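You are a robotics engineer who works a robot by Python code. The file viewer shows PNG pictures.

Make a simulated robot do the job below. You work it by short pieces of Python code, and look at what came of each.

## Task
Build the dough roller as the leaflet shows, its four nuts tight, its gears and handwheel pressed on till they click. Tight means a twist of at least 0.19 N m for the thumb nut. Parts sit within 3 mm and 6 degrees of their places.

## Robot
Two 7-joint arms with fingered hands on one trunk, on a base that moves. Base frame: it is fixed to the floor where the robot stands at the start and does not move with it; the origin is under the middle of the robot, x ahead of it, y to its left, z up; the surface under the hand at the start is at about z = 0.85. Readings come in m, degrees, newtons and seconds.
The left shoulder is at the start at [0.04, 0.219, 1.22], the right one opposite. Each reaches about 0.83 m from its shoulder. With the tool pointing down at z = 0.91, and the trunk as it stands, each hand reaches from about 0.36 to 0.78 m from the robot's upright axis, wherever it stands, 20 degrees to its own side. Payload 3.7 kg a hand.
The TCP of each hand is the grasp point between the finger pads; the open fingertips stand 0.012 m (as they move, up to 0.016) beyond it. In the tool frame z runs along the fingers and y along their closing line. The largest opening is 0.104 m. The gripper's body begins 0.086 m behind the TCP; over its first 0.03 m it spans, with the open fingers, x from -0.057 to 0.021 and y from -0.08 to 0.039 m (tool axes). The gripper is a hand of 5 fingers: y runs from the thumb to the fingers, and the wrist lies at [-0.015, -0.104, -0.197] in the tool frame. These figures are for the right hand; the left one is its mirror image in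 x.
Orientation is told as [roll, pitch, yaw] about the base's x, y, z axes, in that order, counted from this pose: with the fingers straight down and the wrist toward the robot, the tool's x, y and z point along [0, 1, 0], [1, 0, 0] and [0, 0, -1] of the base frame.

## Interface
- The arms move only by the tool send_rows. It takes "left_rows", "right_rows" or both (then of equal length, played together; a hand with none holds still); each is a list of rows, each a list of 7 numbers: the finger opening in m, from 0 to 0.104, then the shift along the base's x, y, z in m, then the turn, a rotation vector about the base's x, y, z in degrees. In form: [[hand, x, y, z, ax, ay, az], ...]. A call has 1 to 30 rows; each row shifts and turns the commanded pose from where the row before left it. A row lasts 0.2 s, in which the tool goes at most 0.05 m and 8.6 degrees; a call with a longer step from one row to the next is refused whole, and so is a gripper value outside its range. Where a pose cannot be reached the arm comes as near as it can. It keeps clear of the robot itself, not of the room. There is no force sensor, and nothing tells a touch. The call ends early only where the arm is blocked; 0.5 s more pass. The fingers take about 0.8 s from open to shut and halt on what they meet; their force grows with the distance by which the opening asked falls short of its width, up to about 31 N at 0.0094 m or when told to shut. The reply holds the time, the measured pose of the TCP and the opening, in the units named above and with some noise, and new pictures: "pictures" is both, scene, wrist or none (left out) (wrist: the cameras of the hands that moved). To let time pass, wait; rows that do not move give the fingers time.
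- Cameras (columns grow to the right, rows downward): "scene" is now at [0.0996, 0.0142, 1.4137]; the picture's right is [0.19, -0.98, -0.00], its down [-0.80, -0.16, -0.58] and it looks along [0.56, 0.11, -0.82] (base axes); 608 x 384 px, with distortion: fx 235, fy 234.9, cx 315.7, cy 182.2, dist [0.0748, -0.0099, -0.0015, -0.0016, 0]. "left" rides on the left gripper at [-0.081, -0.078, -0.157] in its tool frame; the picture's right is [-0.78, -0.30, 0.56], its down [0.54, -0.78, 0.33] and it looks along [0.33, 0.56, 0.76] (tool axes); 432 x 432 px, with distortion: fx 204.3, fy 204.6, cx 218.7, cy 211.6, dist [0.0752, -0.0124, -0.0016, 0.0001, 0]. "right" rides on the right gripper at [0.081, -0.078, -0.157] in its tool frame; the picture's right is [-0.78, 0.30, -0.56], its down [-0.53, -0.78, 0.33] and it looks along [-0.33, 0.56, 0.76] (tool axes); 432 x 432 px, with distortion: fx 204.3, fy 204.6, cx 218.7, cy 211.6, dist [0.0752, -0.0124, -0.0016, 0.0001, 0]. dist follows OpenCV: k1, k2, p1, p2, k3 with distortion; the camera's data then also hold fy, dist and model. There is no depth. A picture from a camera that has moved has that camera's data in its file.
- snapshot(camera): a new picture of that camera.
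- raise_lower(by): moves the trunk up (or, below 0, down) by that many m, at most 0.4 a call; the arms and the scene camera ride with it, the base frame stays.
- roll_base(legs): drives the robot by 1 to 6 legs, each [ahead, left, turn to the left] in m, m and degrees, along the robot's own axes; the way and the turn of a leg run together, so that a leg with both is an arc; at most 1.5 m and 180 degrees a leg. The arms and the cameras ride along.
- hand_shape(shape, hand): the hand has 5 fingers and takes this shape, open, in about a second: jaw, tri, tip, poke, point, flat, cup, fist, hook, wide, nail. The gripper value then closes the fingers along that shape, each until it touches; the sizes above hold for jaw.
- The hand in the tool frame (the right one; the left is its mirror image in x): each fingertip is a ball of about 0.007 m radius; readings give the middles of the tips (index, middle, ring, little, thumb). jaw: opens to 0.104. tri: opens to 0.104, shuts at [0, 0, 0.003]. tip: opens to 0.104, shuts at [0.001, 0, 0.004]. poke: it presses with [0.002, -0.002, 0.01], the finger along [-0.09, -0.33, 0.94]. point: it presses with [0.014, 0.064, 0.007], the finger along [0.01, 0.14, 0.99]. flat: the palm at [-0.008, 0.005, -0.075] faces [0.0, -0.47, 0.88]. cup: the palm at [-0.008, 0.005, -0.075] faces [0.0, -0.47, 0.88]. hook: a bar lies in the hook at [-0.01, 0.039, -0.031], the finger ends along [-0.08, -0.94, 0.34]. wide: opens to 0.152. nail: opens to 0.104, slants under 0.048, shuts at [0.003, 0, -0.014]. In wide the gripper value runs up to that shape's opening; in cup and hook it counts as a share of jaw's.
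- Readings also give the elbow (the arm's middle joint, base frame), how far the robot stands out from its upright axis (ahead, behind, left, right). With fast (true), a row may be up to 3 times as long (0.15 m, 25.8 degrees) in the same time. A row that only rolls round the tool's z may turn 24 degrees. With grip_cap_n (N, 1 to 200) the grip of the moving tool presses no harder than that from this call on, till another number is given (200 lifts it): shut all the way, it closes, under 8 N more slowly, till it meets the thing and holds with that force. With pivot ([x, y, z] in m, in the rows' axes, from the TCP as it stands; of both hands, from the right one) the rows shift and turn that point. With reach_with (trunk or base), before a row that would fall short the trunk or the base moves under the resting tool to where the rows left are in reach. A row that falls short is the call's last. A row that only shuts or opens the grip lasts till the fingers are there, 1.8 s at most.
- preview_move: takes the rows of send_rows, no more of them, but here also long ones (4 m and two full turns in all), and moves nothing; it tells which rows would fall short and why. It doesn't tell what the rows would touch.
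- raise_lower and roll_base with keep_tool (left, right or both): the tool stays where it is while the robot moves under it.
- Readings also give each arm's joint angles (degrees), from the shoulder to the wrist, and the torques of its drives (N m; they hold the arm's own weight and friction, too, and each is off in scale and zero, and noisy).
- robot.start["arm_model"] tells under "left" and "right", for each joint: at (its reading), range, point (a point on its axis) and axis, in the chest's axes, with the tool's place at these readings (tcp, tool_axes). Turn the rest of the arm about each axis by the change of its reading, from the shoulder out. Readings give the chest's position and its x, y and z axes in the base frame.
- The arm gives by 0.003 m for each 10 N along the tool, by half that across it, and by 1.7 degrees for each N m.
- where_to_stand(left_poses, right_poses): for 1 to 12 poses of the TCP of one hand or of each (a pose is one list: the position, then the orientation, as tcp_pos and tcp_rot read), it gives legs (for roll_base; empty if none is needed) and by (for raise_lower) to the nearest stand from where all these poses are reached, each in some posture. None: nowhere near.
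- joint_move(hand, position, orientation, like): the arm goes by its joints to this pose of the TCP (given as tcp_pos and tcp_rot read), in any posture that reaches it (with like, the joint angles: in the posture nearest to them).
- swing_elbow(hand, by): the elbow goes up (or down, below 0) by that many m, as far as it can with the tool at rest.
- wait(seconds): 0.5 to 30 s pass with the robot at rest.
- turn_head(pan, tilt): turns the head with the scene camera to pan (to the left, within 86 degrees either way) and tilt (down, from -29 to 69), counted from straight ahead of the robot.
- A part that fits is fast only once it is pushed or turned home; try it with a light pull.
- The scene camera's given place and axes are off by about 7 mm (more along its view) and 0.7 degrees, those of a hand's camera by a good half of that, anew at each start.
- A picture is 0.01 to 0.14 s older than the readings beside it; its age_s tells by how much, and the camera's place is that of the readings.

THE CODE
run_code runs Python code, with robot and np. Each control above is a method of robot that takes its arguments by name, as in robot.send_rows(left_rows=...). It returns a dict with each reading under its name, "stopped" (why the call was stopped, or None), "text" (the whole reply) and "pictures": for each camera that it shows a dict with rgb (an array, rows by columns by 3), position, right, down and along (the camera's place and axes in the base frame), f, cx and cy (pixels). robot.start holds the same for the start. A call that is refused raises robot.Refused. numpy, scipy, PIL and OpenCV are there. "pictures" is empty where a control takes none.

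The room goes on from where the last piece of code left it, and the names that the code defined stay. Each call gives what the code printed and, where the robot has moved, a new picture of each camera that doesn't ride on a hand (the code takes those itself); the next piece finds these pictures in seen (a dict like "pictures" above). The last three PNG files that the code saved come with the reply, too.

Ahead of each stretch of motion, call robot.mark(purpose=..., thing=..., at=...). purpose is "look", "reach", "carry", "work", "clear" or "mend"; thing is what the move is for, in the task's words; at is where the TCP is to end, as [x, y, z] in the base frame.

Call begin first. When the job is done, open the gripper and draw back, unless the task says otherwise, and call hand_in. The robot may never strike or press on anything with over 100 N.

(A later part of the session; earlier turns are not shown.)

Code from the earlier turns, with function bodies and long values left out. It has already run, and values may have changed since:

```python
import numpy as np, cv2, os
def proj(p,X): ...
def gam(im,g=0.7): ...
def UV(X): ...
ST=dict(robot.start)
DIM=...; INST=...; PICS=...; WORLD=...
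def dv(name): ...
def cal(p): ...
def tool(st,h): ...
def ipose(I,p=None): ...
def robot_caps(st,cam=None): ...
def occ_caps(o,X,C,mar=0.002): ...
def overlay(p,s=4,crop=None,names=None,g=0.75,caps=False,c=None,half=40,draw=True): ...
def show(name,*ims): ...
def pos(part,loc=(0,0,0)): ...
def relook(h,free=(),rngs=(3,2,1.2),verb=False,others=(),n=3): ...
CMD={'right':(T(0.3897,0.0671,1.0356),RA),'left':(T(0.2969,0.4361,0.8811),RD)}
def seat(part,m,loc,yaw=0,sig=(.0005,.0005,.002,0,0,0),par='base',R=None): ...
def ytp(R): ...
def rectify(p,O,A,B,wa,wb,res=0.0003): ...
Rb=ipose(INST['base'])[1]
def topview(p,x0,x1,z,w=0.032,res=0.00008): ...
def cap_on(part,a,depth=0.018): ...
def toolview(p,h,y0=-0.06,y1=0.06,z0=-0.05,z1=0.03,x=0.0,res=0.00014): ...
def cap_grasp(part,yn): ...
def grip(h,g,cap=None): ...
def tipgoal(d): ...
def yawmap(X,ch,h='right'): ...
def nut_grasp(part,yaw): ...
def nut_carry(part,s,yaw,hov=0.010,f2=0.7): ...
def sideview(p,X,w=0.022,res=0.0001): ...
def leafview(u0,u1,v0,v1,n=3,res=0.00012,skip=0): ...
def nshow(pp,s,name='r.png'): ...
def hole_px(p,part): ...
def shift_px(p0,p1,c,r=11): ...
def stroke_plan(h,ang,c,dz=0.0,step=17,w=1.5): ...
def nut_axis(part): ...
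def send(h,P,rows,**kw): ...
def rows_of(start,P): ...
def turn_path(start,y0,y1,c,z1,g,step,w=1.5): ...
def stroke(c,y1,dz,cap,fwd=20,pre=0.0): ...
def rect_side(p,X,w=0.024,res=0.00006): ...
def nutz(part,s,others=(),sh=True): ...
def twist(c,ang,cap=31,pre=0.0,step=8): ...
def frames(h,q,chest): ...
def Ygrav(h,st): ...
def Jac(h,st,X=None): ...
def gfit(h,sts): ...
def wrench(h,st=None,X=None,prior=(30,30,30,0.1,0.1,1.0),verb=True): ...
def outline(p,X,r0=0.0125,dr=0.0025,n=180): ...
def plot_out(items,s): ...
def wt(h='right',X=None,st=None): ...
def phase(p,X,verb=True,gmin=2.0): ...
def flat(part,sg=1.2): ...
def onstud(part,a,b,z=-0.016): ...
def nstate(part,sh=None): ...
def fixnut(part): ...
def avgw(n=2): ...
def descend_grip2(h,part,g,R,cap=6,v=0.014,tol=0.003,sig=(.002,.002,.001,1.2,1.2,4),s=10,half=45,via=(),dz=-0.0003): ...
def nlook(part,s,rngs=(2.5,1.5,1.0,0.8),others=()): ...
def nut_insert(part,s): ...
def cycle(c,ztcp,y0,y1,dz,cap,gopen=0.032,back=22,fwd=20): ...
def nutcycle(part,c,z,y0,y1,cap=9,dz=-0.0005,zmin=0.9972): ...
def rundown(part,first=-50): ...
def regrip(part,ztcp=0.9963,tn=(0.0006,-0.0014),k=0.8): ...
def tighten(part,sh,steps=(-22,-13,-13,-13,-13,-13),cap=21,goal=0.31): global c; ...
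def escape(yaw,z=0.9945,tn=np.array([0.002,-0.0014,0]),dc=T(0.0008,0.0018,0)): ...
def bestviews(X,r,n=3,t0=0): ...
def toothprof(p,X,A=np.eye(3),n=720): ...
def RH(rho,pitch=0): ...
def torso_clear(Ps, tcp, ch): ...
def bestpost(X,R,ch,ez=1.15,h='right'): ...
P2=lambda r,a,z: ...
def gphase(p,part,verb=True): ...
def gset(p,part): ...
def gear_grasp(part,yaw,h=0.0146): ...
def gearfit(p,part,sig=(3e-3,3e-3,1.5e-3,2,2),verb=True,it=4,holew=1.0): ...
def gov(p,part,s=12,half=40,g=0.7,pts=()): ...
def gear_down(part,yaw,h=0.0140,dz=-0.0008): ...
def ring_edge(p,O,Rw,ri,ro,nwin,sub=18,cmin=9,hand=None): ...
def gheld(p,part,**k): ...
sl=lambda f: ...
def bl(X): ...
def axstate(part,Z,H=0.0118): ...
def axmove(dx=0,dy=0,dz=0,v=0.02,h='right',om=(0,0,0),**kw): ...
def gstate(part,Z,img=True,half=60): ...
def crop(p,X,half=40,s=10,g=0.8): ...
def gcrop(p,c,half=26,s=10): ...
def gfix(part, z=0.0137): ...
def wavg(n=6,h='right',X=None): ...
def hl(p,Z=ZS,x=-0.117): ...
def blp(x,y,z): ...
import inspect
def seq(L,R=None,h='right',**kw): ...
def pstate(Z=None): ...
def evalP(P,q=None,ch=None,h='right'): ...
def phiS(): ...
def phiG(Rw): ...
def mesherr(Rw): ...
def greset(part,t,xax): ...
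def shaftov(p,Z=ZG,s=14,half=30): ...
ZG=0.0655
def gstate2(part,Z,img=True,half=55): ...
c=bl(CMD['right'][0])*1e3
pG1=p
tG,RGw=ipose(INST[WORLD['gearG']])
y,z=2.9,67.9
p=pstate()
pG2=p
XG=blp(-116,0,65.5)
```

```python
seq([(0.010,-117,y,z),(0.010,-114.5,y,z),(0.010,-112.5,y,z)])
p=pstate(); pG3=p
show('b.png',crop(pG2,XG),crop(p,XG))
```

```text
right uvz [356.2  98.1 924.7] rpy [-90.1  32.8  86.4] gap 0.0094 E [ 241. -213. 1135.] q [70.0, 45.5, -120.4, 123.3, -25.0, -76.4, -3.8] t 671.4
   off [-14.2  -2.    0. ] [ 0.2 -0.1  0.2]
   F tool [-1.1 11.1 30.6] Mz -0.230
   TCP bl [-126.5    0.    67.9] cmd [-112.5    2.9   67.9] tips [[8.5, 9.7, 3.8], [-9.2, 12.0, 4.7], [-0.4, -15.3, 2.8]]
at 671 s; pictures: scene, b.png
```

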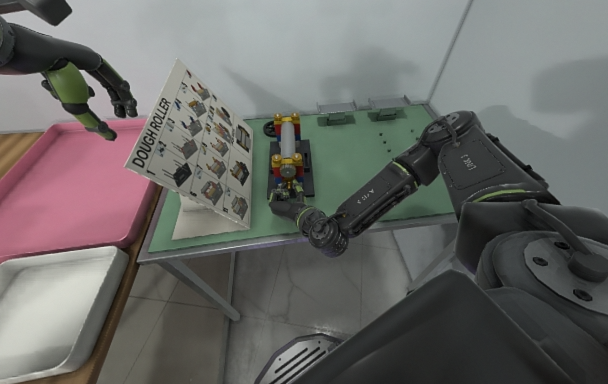

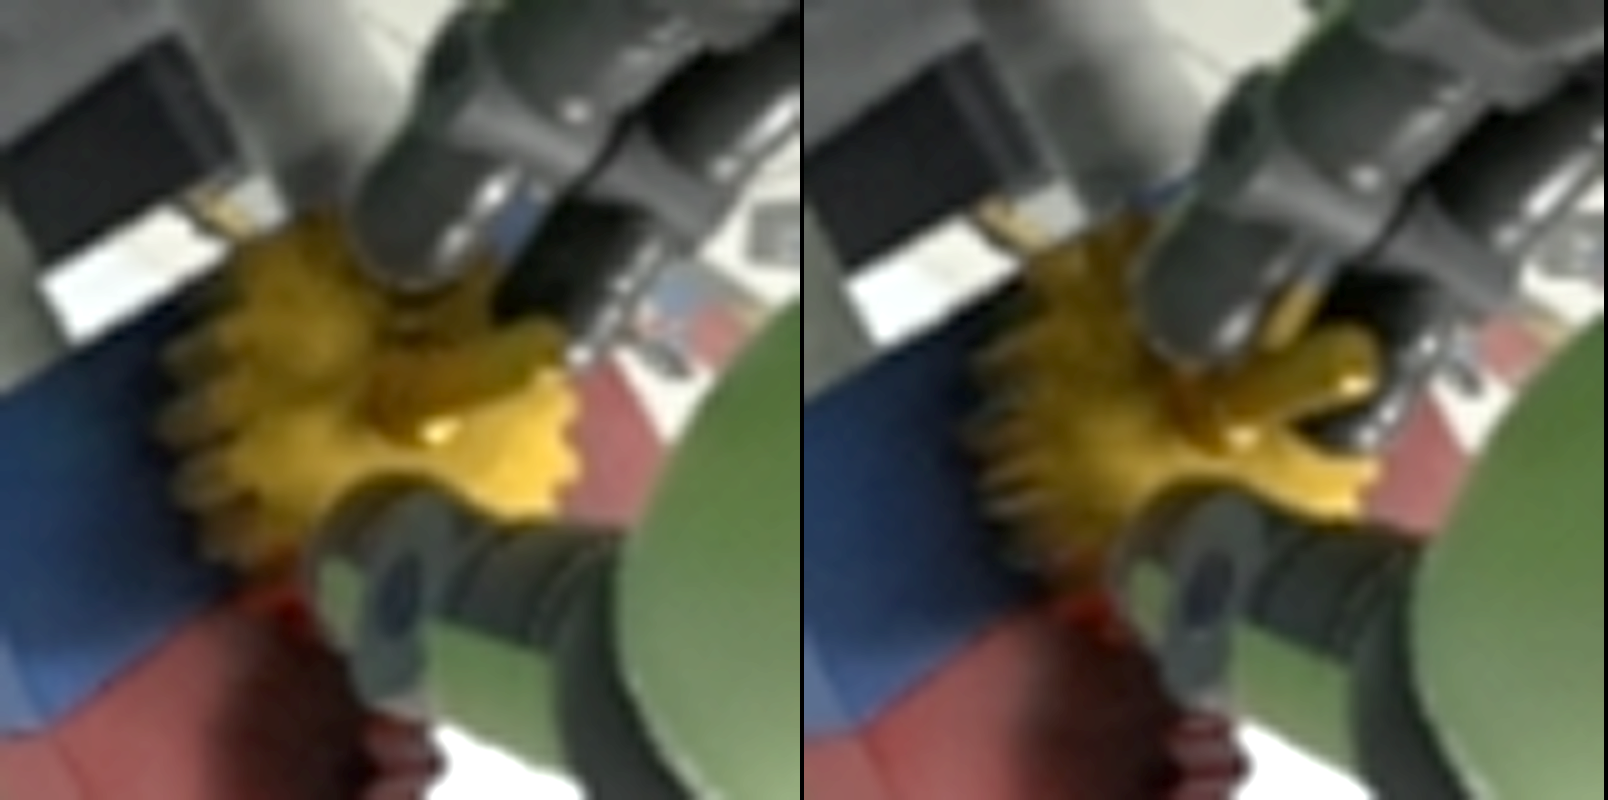

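```python
seq([(0.010,-119,y,z),(0.014,-127,y,z),(0.014,-134,y,z),(0.031,-135.5,y,z),(0.048,-135.5,y,z),(0.048,-132,y,z),(0.048,-125,y,z),(0.048,-120.5,y,z),(0.048,-118.5,y,z)])
p=pstate(); pG4=p
grip('right',0,8); w0=wt(); x0=bl(tool(ST,'right')[0])[0]*1e3; print(x0)
pG5=relook('right')
c=bl(CMD['right'][0])*1e3
seq([(0,(c[0]+x0-6.3)/2,y,z),(0,x0-6.3,y,z)])
p=pstate(); pG6=p
show('b.png',crop(pG4,XG,s=8),crop(pG5,XG,s=8),crop(p,XG,s=8))
```

```text
right uvz [367.   98.1 924.6] rpy [-90.   33.   86.5] gap 0.047 E [ 241. -217. 1136.] q [70.1, 46.4, -119.4, 123.3, -24.9, -75.3, -4.5] t 673.9
   off [ 2.5 -2.4 -0.1] [-0.   0.   0.2]
   F tool [-0.8  1.7  1.7] Mz -0.198
   TCP bl [-115.8    0.7   67.8] cmd [-118.5    2.9   67.9] tips [[8.9, 31.0, 4.3], [-9.0, 31.1, 3.8], [0.0, -31.4, 2.9]]
right uvz [366.8  98.6 924.1] rpy [-90.   33.   86.6] gap 0.0315 E [ 245. -214. 1138.] q [70.1, 46.3, -119.4, 123.2, -24.9, -75.4, -4.5] t 675.7
   tips [[0.0095, 0.0225, 0.0041], [-0.0095, 0.0237, 0.0043], [-0.0243, -0.0069, -0.0617], [-0.0358, -0.008, -0.0681], [-0.0008, -0.0258, 0.004]]
   F tool [-1.   1.5  2.2] Mz -0.240
-116.05250587184202
right uvz [364.5  97.9 924.2] rpy [-90.   33.   86.6] gap 0.0325 E [ 244. -211. 1135.] q [71.2, 45.7, -120.7, 124.0, -24.4, -76.5, -4.1] t 676.6
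   off [ 3.9 -2.8 -0.5] [-0.   0.   0.3]
   F tool [-1.4  2.4 -0.5] Mz -0.301
   TCP bl [-118.3    0.4   67.4] cmd [-122.4    2.9   67.9] tips [[9.5, 22.5, 4.1], [-9.5, 23.7, 4.3], [-0.8, -25.8, 4.0]]
at 677 s; pictures: scene, b.png
```

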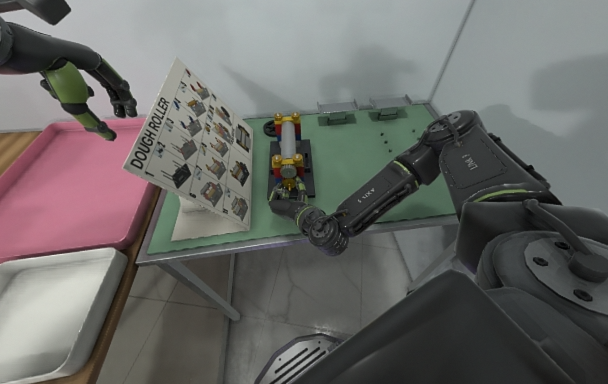

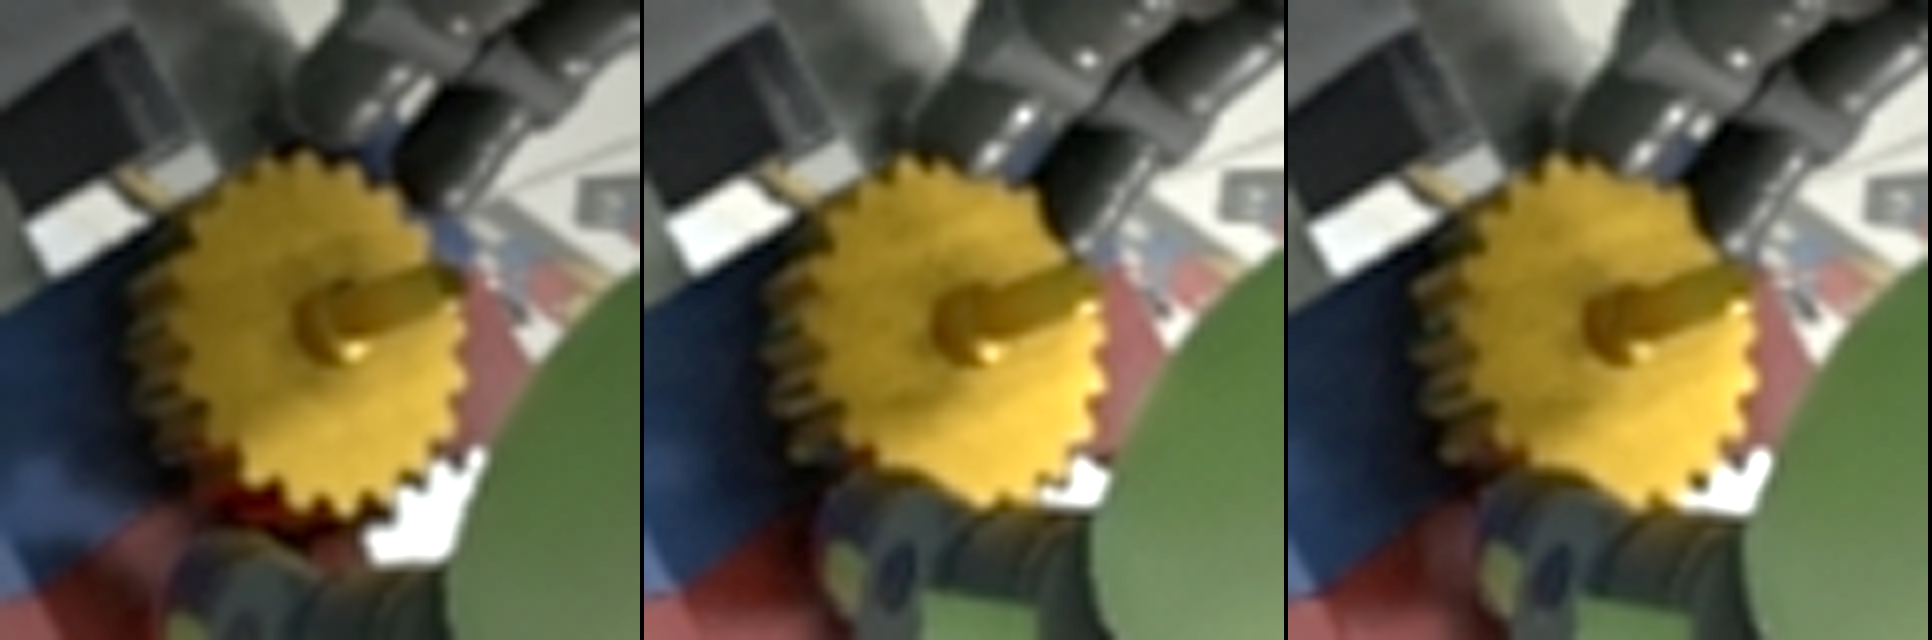

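```python
print({k:round(dv(k)*1e3,2) for k in DIM if k.lower().startswith(('w','h'))})
print(INST['wheel']['m'], (UV(pos('wheel'))*1e3).round(1))
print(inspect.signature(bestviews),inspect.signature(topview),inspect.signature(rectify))
bv=bestviews(pos('wheel',(0,0,0.012)),0.045); print(bv)
```

```text
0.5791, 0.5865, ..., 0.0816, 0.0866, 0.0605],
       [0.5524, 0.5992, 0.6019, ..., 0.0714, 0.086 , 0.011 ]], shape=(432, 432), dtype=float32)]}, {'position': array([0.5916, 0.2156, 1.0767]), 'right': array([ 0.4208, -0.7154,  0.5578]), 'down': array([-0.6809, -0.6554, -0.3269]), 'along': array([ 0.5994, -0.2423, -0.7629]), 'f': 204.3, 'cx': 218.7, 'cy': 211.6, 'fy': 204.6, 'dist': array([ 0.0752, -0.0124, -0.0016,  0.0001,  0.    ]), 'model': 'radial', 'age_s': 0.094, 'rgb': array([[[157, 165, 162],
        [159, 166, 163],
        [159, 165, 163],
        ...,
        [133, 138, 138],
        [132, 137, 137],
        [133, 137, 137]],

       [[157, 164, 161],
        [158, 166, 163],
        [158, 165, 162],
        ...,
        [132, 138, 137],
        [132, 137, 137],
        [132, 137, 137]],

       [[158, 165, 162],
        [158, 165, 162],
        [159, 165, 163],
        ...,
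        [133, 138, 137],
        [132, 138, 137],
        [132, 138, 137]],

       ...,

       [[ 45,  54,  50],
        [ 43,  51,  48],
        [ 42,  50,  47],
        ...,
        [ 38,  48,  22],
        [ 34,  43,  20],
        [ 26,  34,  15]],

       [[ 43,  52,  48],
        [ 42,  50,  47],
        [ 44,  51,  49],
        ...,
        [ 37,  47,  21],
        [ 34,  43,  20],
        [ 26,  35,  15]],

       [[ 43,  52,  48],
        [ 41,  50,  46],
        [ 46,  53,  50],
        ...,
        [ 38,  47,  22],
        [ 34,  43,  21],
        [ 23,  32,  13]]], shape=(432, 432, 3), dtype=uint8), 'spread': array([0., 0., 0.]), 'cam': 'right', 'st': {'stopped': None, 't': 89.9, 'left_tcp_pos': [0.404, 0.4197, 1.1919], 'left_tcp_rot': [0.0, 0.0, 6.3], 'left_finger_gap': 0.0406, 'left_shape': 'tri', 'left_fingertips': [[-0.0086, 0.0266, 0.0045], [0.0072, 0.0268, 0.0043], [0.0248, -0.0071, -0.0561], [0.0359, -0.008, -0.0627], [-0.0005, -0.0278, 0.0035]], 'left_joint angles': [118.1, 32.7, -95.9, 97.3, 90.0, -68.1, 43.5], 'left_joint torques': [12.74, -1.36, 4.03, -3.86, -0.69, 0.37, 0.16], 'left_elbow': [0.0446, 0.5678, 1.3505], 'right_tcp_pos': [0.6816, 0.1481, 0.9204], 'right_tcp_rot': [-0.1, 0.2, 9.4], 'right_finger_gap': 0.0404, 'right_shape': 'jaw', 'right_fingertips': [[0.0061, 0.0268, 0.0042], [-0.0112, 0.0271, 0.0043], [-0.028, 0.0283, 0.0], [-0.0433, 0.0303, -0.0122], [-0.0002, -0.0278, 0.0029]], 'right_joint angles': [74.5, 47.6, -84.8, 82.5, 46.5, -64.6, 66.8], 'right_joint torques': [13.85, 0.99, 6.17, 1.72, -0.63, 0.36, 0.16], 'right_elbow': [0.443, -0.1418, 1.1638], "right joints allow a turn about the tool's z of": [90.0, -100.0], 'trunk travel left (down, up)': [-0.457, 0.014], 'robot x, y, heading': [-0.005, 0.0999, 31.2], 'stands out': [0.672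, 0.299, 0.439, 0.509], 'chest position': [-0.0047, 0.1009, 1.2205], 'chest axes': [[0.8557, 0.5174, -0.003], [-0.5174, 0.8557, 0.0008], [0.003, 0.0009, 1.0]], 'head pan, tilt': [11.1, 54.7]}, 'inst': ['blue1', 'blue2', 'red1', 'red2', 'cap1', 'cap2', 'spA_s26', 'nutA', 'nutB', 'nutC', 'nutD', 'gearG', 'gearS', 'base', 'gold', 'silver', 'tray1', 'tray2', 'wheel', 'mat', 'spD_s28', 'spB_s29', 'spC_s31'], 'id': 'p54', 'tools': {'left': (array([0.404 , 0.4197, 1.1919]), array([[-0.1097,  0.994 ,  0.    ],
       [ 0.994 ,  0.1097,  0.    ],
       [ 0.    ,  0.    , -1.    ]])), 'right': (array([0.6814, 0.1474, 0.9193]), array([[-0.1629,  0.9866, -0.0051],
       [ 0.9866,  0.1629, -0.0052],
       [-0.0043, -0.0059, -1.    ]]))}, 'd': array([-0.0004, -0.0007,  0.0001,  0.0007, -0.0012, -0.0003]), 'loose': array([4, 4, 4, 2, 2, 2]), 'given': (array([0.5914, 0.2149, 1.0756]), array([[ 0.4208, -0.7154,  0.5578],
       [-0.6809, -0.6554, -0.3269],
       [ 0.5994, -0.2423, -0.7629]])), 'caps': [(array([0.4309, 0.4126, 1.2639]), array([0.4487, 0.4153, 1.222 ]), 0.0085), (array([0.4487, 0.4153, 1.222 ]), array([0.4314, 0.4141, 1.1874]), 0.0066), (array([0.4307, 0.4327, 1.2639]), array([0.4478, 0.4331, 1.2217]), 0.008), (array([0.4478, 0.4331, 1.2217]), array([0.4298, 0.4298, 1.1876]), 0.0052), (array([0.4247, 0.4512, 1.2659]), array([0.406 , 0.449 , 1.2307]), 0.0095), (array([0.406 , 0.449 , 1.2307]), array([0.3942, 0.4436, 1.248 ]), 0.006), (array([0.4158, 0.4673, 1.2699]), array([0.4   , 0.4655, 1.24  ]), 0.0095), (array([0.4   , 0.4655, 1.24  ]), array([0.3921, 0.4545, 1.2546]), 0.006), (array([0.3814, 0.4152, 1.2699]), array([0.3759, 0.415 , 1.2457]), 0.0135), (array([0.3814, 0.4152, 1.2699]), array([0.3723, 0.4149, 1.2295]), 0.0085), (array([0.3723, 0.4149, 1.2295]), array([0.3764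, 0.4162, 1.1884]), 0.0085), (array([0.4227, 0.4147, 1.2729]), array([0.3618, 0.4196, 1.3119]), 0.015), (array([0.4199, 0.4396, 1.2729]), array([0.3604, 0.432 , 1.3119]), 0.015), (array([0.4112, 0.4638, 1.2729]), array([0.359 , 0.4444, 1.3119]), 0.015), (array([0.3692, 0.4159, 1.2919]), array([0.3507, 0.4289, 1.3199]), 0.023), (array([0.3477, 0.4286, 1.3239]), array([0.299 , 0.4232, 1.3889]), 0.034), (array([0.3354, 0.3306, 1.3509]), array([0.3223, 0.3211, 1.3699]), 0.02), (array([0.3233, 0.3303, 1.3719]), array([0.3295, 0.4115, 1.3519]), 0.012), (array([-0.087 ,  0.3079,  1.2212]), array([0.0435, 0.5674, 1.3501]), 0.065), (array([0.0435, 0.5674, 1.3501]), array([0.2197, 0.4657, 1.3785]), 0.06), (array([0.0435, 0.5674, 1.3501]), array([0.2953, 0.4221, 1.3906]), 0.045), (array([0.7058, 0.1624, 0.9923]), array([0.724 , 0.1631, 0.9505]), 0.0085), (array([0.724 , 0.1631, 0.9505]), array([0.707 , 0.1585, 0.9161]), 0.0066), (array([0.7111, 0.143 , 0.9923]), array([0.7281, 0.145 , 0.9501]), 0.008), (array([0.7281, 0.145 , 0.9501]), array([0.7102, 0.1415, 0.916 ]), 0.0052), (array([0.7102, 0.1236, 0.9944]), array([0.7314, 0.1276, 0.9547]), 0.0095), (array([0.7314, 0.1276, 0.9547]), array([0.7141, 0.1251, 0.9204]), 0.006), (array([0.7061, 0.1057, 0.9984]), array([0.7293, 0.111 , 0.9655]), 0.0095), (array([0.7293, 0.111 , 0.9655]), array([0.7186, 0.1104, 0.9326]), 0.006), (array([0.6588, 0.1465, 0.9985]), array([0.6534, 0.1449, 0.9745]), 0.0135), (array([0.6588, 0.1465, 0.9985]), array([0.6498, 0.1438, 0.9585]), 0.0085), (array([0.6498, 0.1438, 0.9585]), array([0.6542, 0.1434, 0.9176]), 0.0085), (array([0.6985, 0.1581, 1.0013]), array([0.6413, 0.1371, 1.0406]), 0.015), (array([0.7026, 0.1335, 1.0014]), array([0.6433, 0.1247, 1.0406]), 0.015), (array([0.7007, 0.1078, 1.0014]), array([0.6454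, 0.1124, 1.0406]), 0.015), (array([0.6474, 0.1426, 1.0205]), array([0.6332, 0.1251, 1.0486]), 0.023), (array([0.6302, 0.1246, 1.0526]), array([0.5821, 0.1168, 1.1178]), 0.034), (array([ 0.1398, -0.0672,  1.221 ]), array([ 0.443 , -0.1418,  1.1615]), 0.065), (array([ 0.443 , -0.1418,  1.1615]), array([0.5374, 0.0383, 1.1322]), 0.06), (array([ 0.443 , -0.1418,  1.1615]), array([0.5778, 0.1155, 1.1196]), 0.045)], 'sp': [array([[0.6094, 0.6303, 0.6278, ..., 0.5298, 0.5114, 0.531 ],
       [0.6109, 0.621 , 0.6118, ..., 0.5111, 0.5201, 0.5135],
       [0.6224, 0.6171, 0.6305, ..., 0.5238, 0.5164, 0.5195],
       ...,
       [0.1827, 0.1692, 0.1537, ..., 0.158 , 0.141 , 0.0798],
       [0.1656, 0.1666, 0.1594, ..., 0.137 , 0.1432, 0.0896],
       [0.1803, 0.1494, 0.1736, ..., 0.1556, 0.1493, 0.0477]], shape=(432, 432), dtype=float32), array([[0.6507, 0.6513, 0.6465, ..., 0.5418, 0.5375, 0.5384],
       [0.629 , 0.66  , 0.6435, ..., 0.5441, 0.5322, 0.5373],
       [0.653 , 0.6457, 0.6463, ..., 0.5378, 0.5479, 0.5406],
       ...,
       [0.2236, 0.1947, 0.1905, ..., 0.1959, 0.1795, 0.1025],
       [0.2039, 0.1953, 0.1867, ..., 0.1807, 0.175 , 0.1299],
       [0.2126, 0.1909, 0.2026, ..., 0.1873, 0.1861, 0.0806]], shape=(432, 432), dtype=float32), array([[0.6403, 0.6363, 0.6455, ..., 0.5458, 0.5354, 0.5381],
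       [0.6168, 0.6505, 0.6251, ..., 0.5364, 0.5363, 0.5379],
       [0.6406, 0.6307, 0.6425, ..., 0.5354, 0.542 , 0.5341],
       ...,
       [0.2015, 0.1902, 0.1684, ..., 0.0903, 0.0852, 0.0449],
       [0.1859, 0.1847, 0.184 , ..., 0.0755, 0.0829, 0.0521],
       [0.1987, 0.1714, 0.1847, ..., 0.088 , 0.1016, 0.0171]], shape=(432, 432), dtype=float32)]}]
at 677 s; pictures: none, as the robot has not moved
```

```python
print({k:round(dv(k)*1e3,2) for k in DIM if k.lower().startswith(('w','h'))})
print(INST['wheel']['m'], (UV(pos('wheel'))*1e3).round(1), [b['id'] for b in bv])
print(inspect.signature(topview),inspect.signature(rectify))
Xw=pos('wheel',(0,0,0.012))
show('a.png',*[overlay(b,7,c=Xw,half=45,g=0.5,draw=False) for b in bv[:3]])
show('b.png',*[overlay(b,7,c=Xw,half=45,g=0.5,draw=True) for b in bv[:3]])
```

```text
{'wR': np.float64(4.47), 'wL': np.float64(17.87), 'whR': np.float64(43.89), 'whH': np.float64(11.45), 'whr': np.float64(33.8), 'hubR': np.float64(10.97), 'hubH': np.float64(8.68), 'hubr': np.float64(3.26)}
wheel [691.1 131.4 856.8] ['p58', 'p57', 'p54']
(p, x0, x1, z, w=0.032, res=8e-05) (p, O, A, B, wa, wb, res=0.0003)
at 677 s; pictures: a.png, b.png
```

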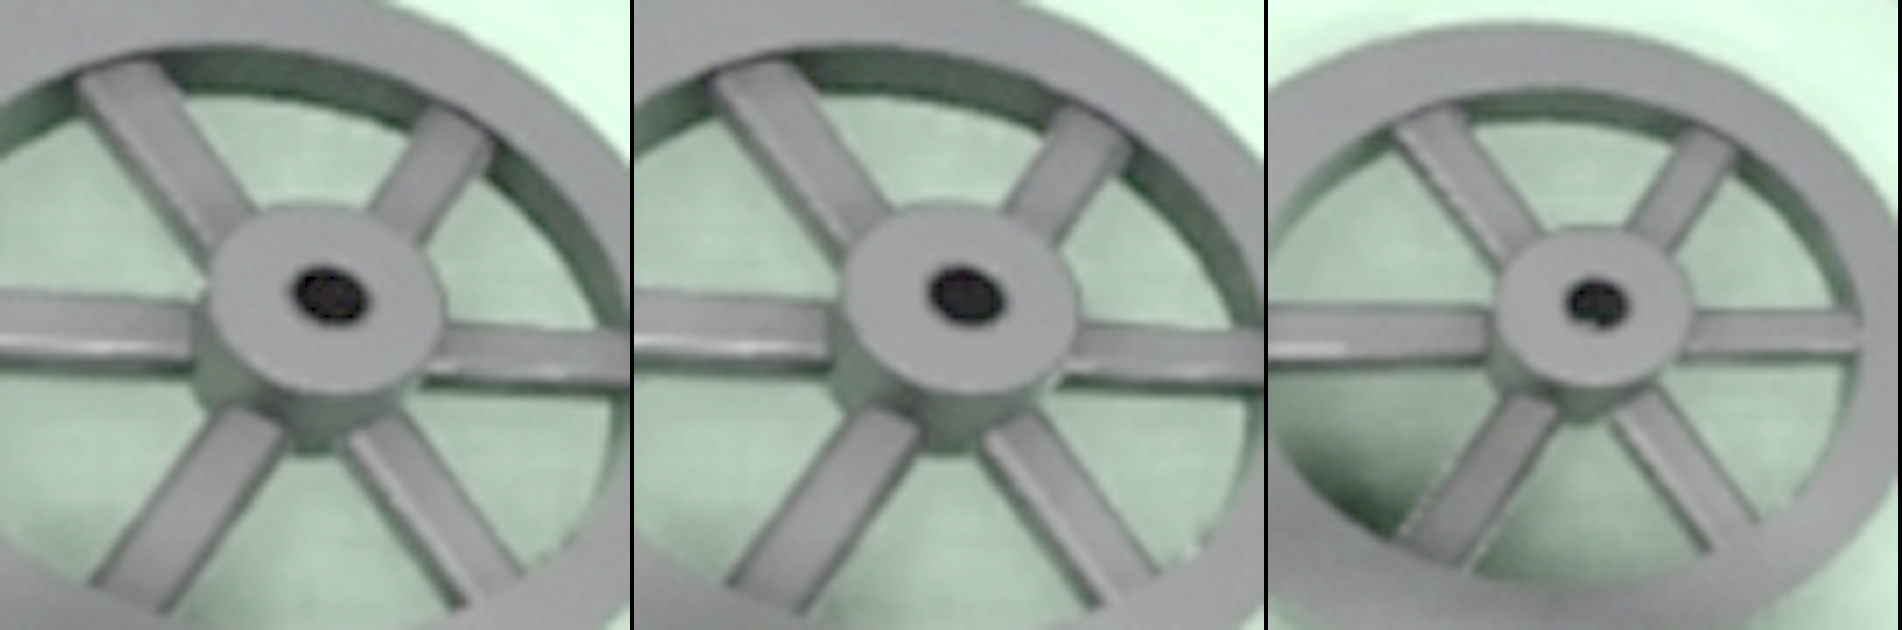

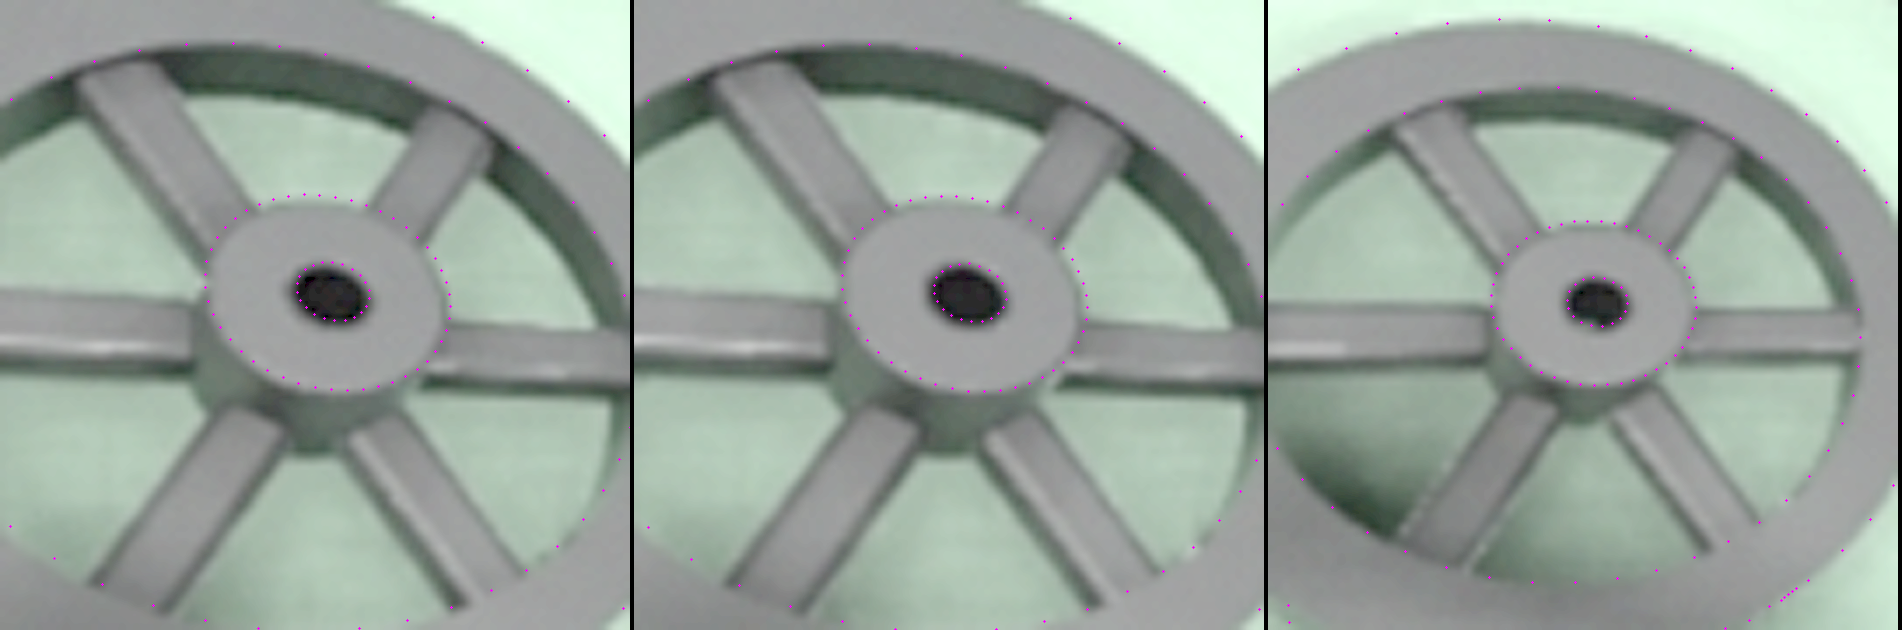

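```python
def rings(p,C,L,s=9,half=62,g=0.5,axis=None):
    q=cal(p); c=proj(q,(C+[0,0,0.008])[None])[0]; H,W=p['rgb'].shape[:2]; x0=int(np.clip(c[0]-half,0,W-2*half)); y0=int(np.clip(c[1]-half,0,H-2*half))
    im=overlay(p,s,crop=(x0,y0,x0+2*half,y0+2*half),draw=False,g=g).copy()
    for r,z,col in L:
        th=np.linspace(0,2*np.pi,int(20+r*2.5),endpoint=False); X=C+np.c_[r*np.cos(th),r*np.sin(th),np.full(len(th),z)]*1e-3
        for uv in proj(q,X): cv2.circle(im,(int((uv[0]-x0+.5)*s),int((uv[1]-y0+.5)*s)),1,col,-1)
    return im
C=pos('wheel'); red,yel,cy,bl_=(255,0,0),(255,255,0),(0,255,255),(0,0,255)
L=[(43.9,11.45,red),(33.8,11.45,red),(43.9,0,bl_),(33.8,0,bl_),(10.8,20.1,red),(10.8,0,bl_),(10.8,6,yel)]
cands=[]
for k,p_ in (PICS.items() if isinstance(PICS,dict) else enumerate(PICS)):
    if p_['cam']=='scene' or 'wheel' not in p_['inst']: continue
    q=cal(p_); d=C-q['position']; dist=np.linalg.norm(d)
    if d@q['along']<0.5*dist or dist>0.45: continue
    uv=proj(q,C[None])[0]
    if not(20<uv[0]<412 and 20<uv[1]<412): continue
    occ=occ_caps(q['position'],C+np.array([[0.04,0,0.01],[-0.04,0,0.01],[0,0.04,0.01],[0,-0.04,0.01],[0,0,0.02]]),robot_caps(p_['st'],p_['cam'])).sum()
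    cands.append((p_['id'],round(dist,3),round(float(np.degrees(np.arcsin(-d[2]/dist)))),round(float(np.degrees(np.arctan2(d[1],d[0])))),int(occ)))
print(sorted([c for c in cands if c[4]<=1],key=lambda c:c[2])[:40])
show('a.png',rings(bv[0],C,L,s=8,half=75,g=0.55))
```

```text
[('p392', np.float64(0.376), 27, 50, 0), ('p393', np.float64(0.376), 27, 49, 0), ('p391', np.float64(0.39), 33, 48, 0), ('p268', np.float64(0.449), 41, 2, 0), ('p272', np.float64(0.438), 42, 1, 0), ('p278', np.float64(0.437), 42, 1, 0), ('p281', np.float64(0.438), 42, 1, 0), ('p264', np.float64(0.427), 43, 0, 0), ('p282', np.float64(0.428), 43, 0, 0), ('p279', np.float64(0.421), 44, 0, 0), ('p45', np.float64(0.403), 45, 20, 0), ('p240', np.float64(0.418), 45, -10, 0), ('p241', np.float64(0.412), 45, -9, 0), ('p273', np.float64(0.418), 45, 0, 0), ('p283', np.float64(0.418), 45, 0, 0), ('p49', np.float64(0.385), 47, 20, 1), ('p242', np.float64(0.438), 47, -11, 0), ('p47', np.float64(0.397), 49, 20, 1), ('p67', np.float64(0.308), 50, -3, 0), ('p68', np.float64(0.308), 50, -3, 0), ('p38', np.float64(0.392), 52, 20, 0), ('p126', np.float64(0.324), 52, -2, 0), ('p127', np.float64(0.324), 52, -2, 0), ('p307', np.float64(0.375), 52, 20, 0), ('p308', np.float64(0.376), 52, 19, 0), ('p36', np.float64(0.407), 53, 20, 0), ('p294', np.float64(0.371), 53, 18, 0), ('p346', np.float64(0.366), 53, 4, 1), ('p198', np.float64(0.371), 54, -2, 0), ('p201', np.float64(0.371), 54, -2, 0), ('p293', np.float64(0.38), 54, 18, 0), ('p313', np.float64(0.365), 54, 13, 0), ('p341', np.float64(0.365), 54, 42, 1), ('p347', np.float64(0.363), 54, 0, 0), ('p354', np.float64(0.365), 54, 0, 1), ('p355', np.float64(0.363), 54, -4, 0), ('p292', np.float64(0.385), 55, 18, 0), ('p309', np.float64(0.36), 55, 9, 0), ('p348', np.float64(0.358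), 55, -4, 0), ('p349', np.float64(0.36), 55, -5, 0)]
at 677 s; pictures: a.png
```

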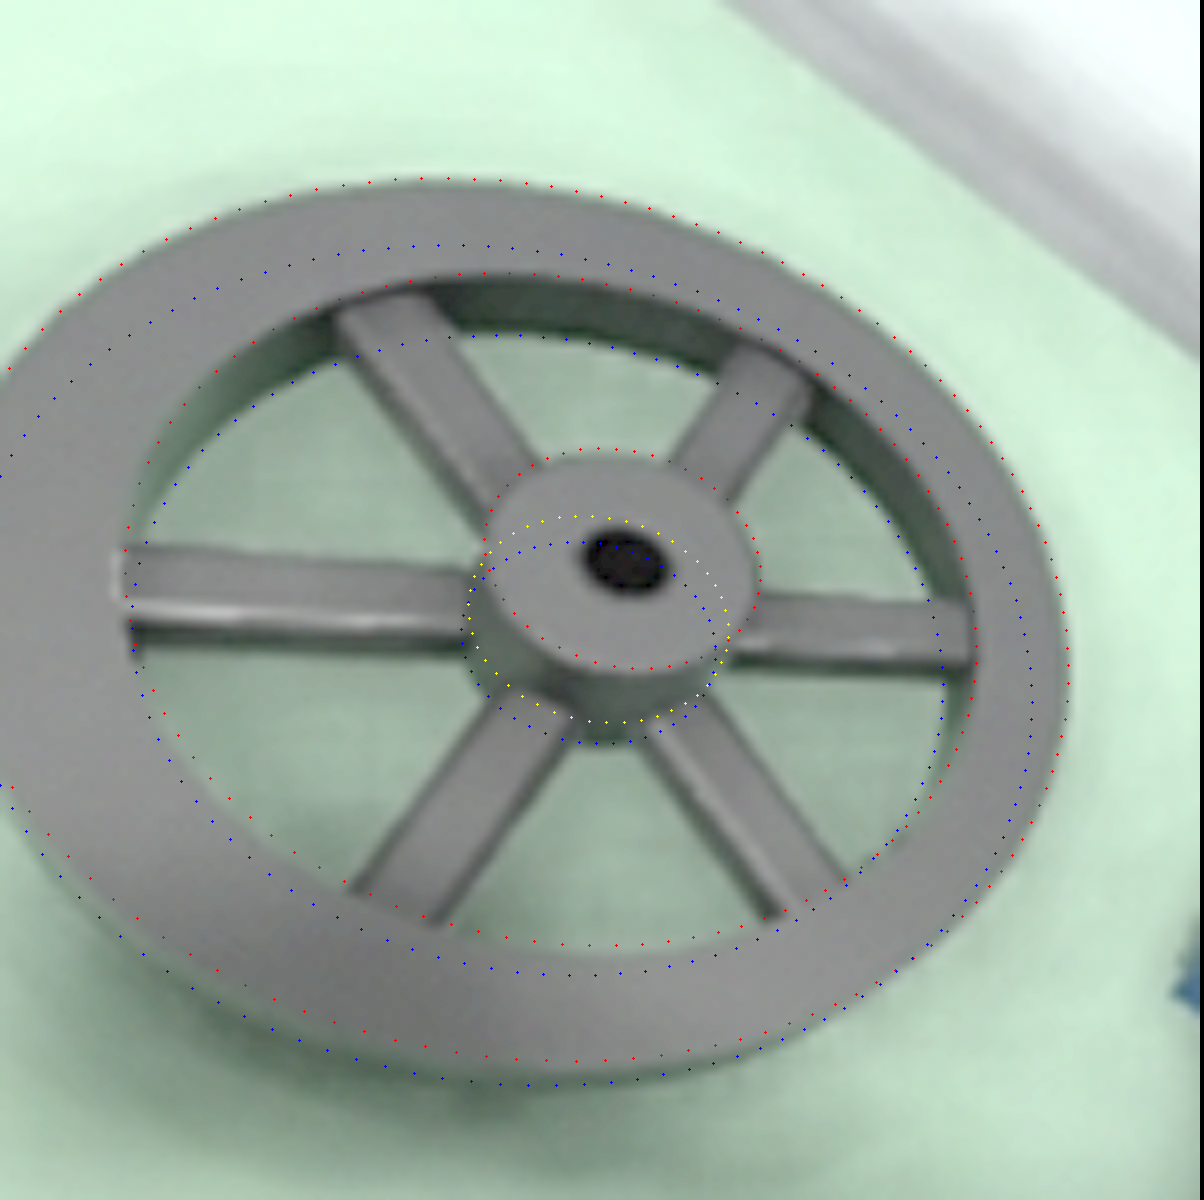

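```python
a=leafview(0.335,0.424,0.125,0.215,n=3,res=0.00015); b=leafview(0.26,0.41,0.22,0.304,n=3,res=0.00023); c_=leafview(0.11,0.23,0.215,0.304,n=3,res=0.0002)
show('a.png',*[gam(x,0.55) for x in a]); show('b.png',*[gam(x,0.55) for x in b]); show('c.png',*[gam(x,0.55) for x in c_])
```

```text
[(np.float64(0.7429518821979105), 'p53'), (np.float64(0.6445551003917885), 'p353'), (np.float64(0.5921294211028891), 'p343'), (np.float64(0.5853249097378835), 'p344'), (np.float64(0.5773483096472334), 'p33'), (np.float64(0.5739203621042215), 'p330')]
[(np.float64(0.7187473088925151), 'p341'), (np.float64(0.6466788510791505), 'p305'), (np.float64(0.4124550175016136), 'p219'), (np.float64(0.23028255229992733), 'p101'), (np.float64(0.23027563583236763), 'p110'), (np.float64(0.23025709007797626), 'p189')]
[(np.float64(0.7255319089274717), 'p340'), (np.float64(0.4230494738821514), 'p3'), (np.float64(0.3092742606536891), 'p35'), (np.float64(0.30912737502231485), 'p42'), (np.float64(0.30888608497118536), 'p70'), (np.float64(0.3086443853202951), 'p56')]
at 677 s; pictures: a.png, b.png, c.png
```

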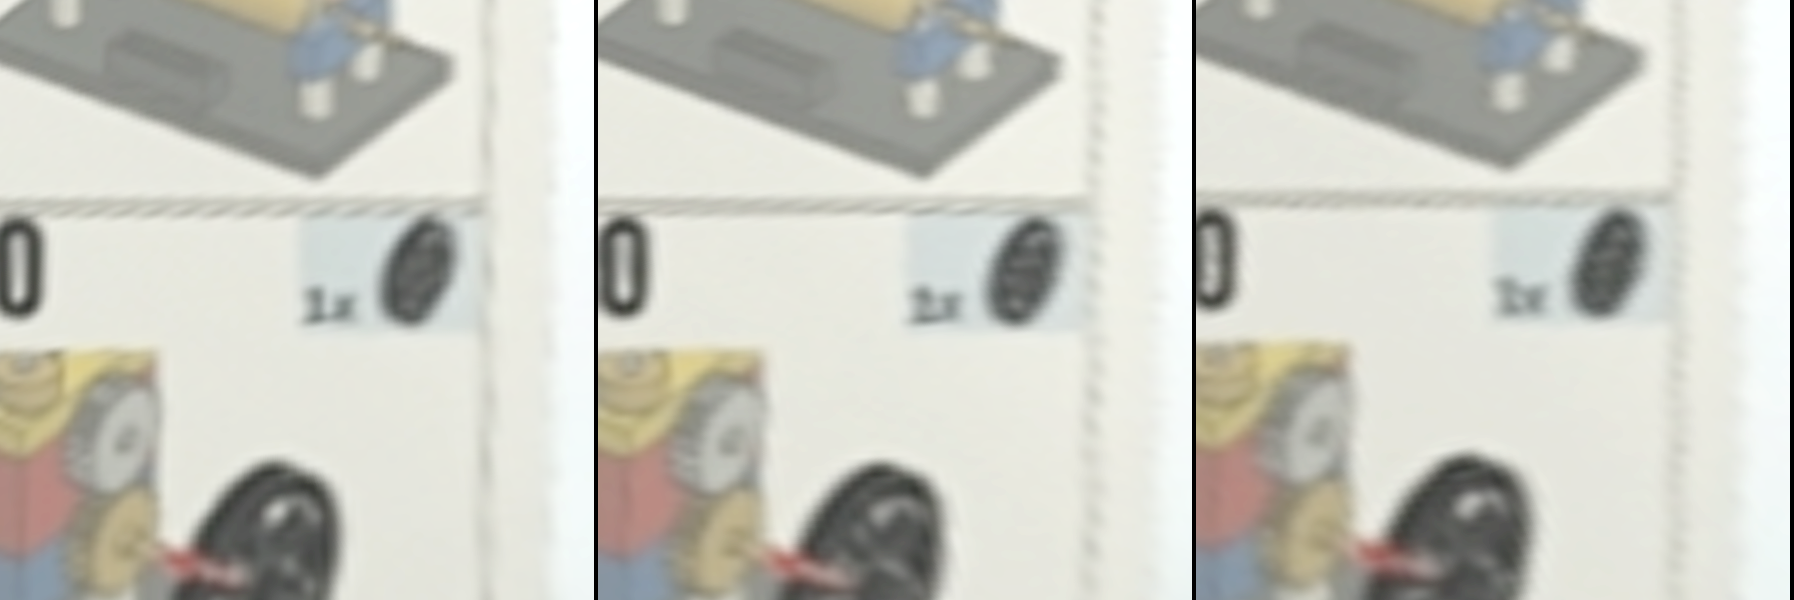

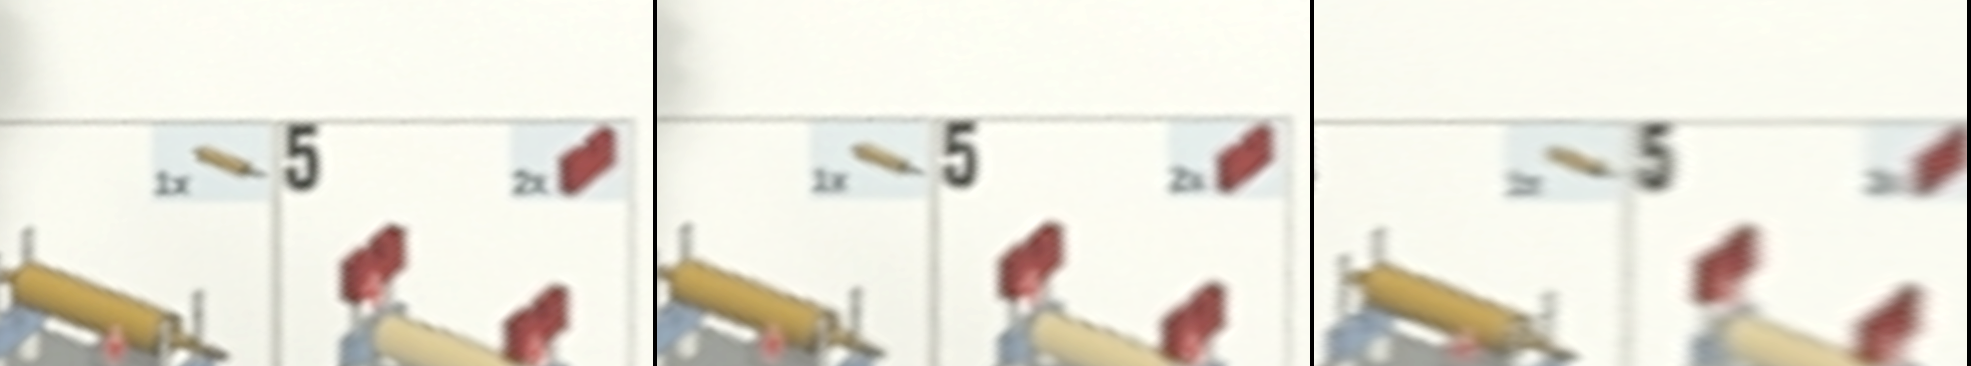

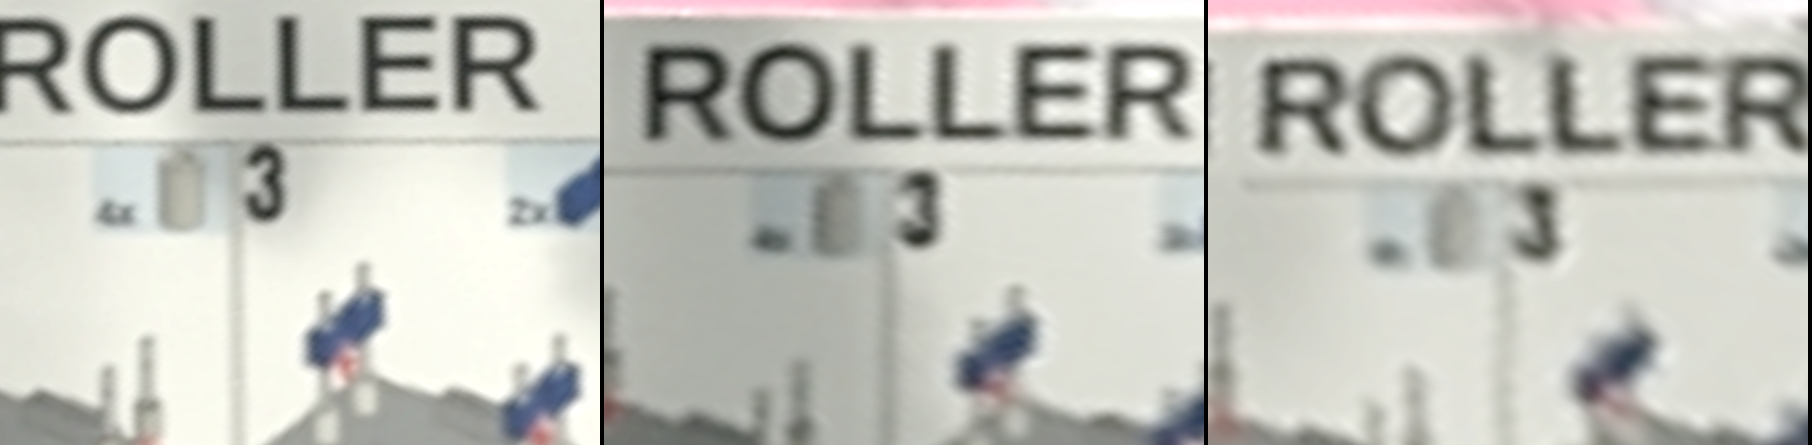

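```python
a=leafview(0.335,0.424,0.085,0.175,n=3,res=0.00015); b=leafview(0.26,0.41,0.0,0.088,n=2,res=0.00016); c_=leafview(0.0,0.23,0.0,0.088,n=1,res=0.00013)
show('a.png',*[gam(x,0.6) for x in a]); show('b.png',*[gam(x,0.6) for x in b]); show('c.png',*[gam(x,0.6) for x in c_])
```

```text
[(np.float64(0.8118709578331821), 'p122'), (np.float64(0.7972962031290209), 'p59'), (np.float64(0.7914205325605621), 'p357'), (np.float64(0.7886574835401899), 'p119'), (np.float64(0.7873976847094236), 'p348'), (np.float64(0.7808489755420924), 'p356')]
[(np.float64(0.6908549516473553), 'p294'), (np.float64(0.6768077050473295), 'p39'), (np.float64(0.6676471458783203), 'p293'), (np.float64(0.6655730007404774), 'p307'), (np.float64(0.6558027627066574), 'p308'), (np.float64(0.6537069951426104), 'p292')]
[(np.float64(0.6381991186346544), 'p341'), (np.float64(0.6312254607615249), 'p266'), (np.float64(0.6249384288891379), 'p152'), (np.float64(0.5897647769241323), 'p305'), (np.float64(0.5318464596056481), 'p149'), (np.float64(0.5296623595935215), 'p379')]
at 677 s; pictures: a.png, b.png, c.png
```

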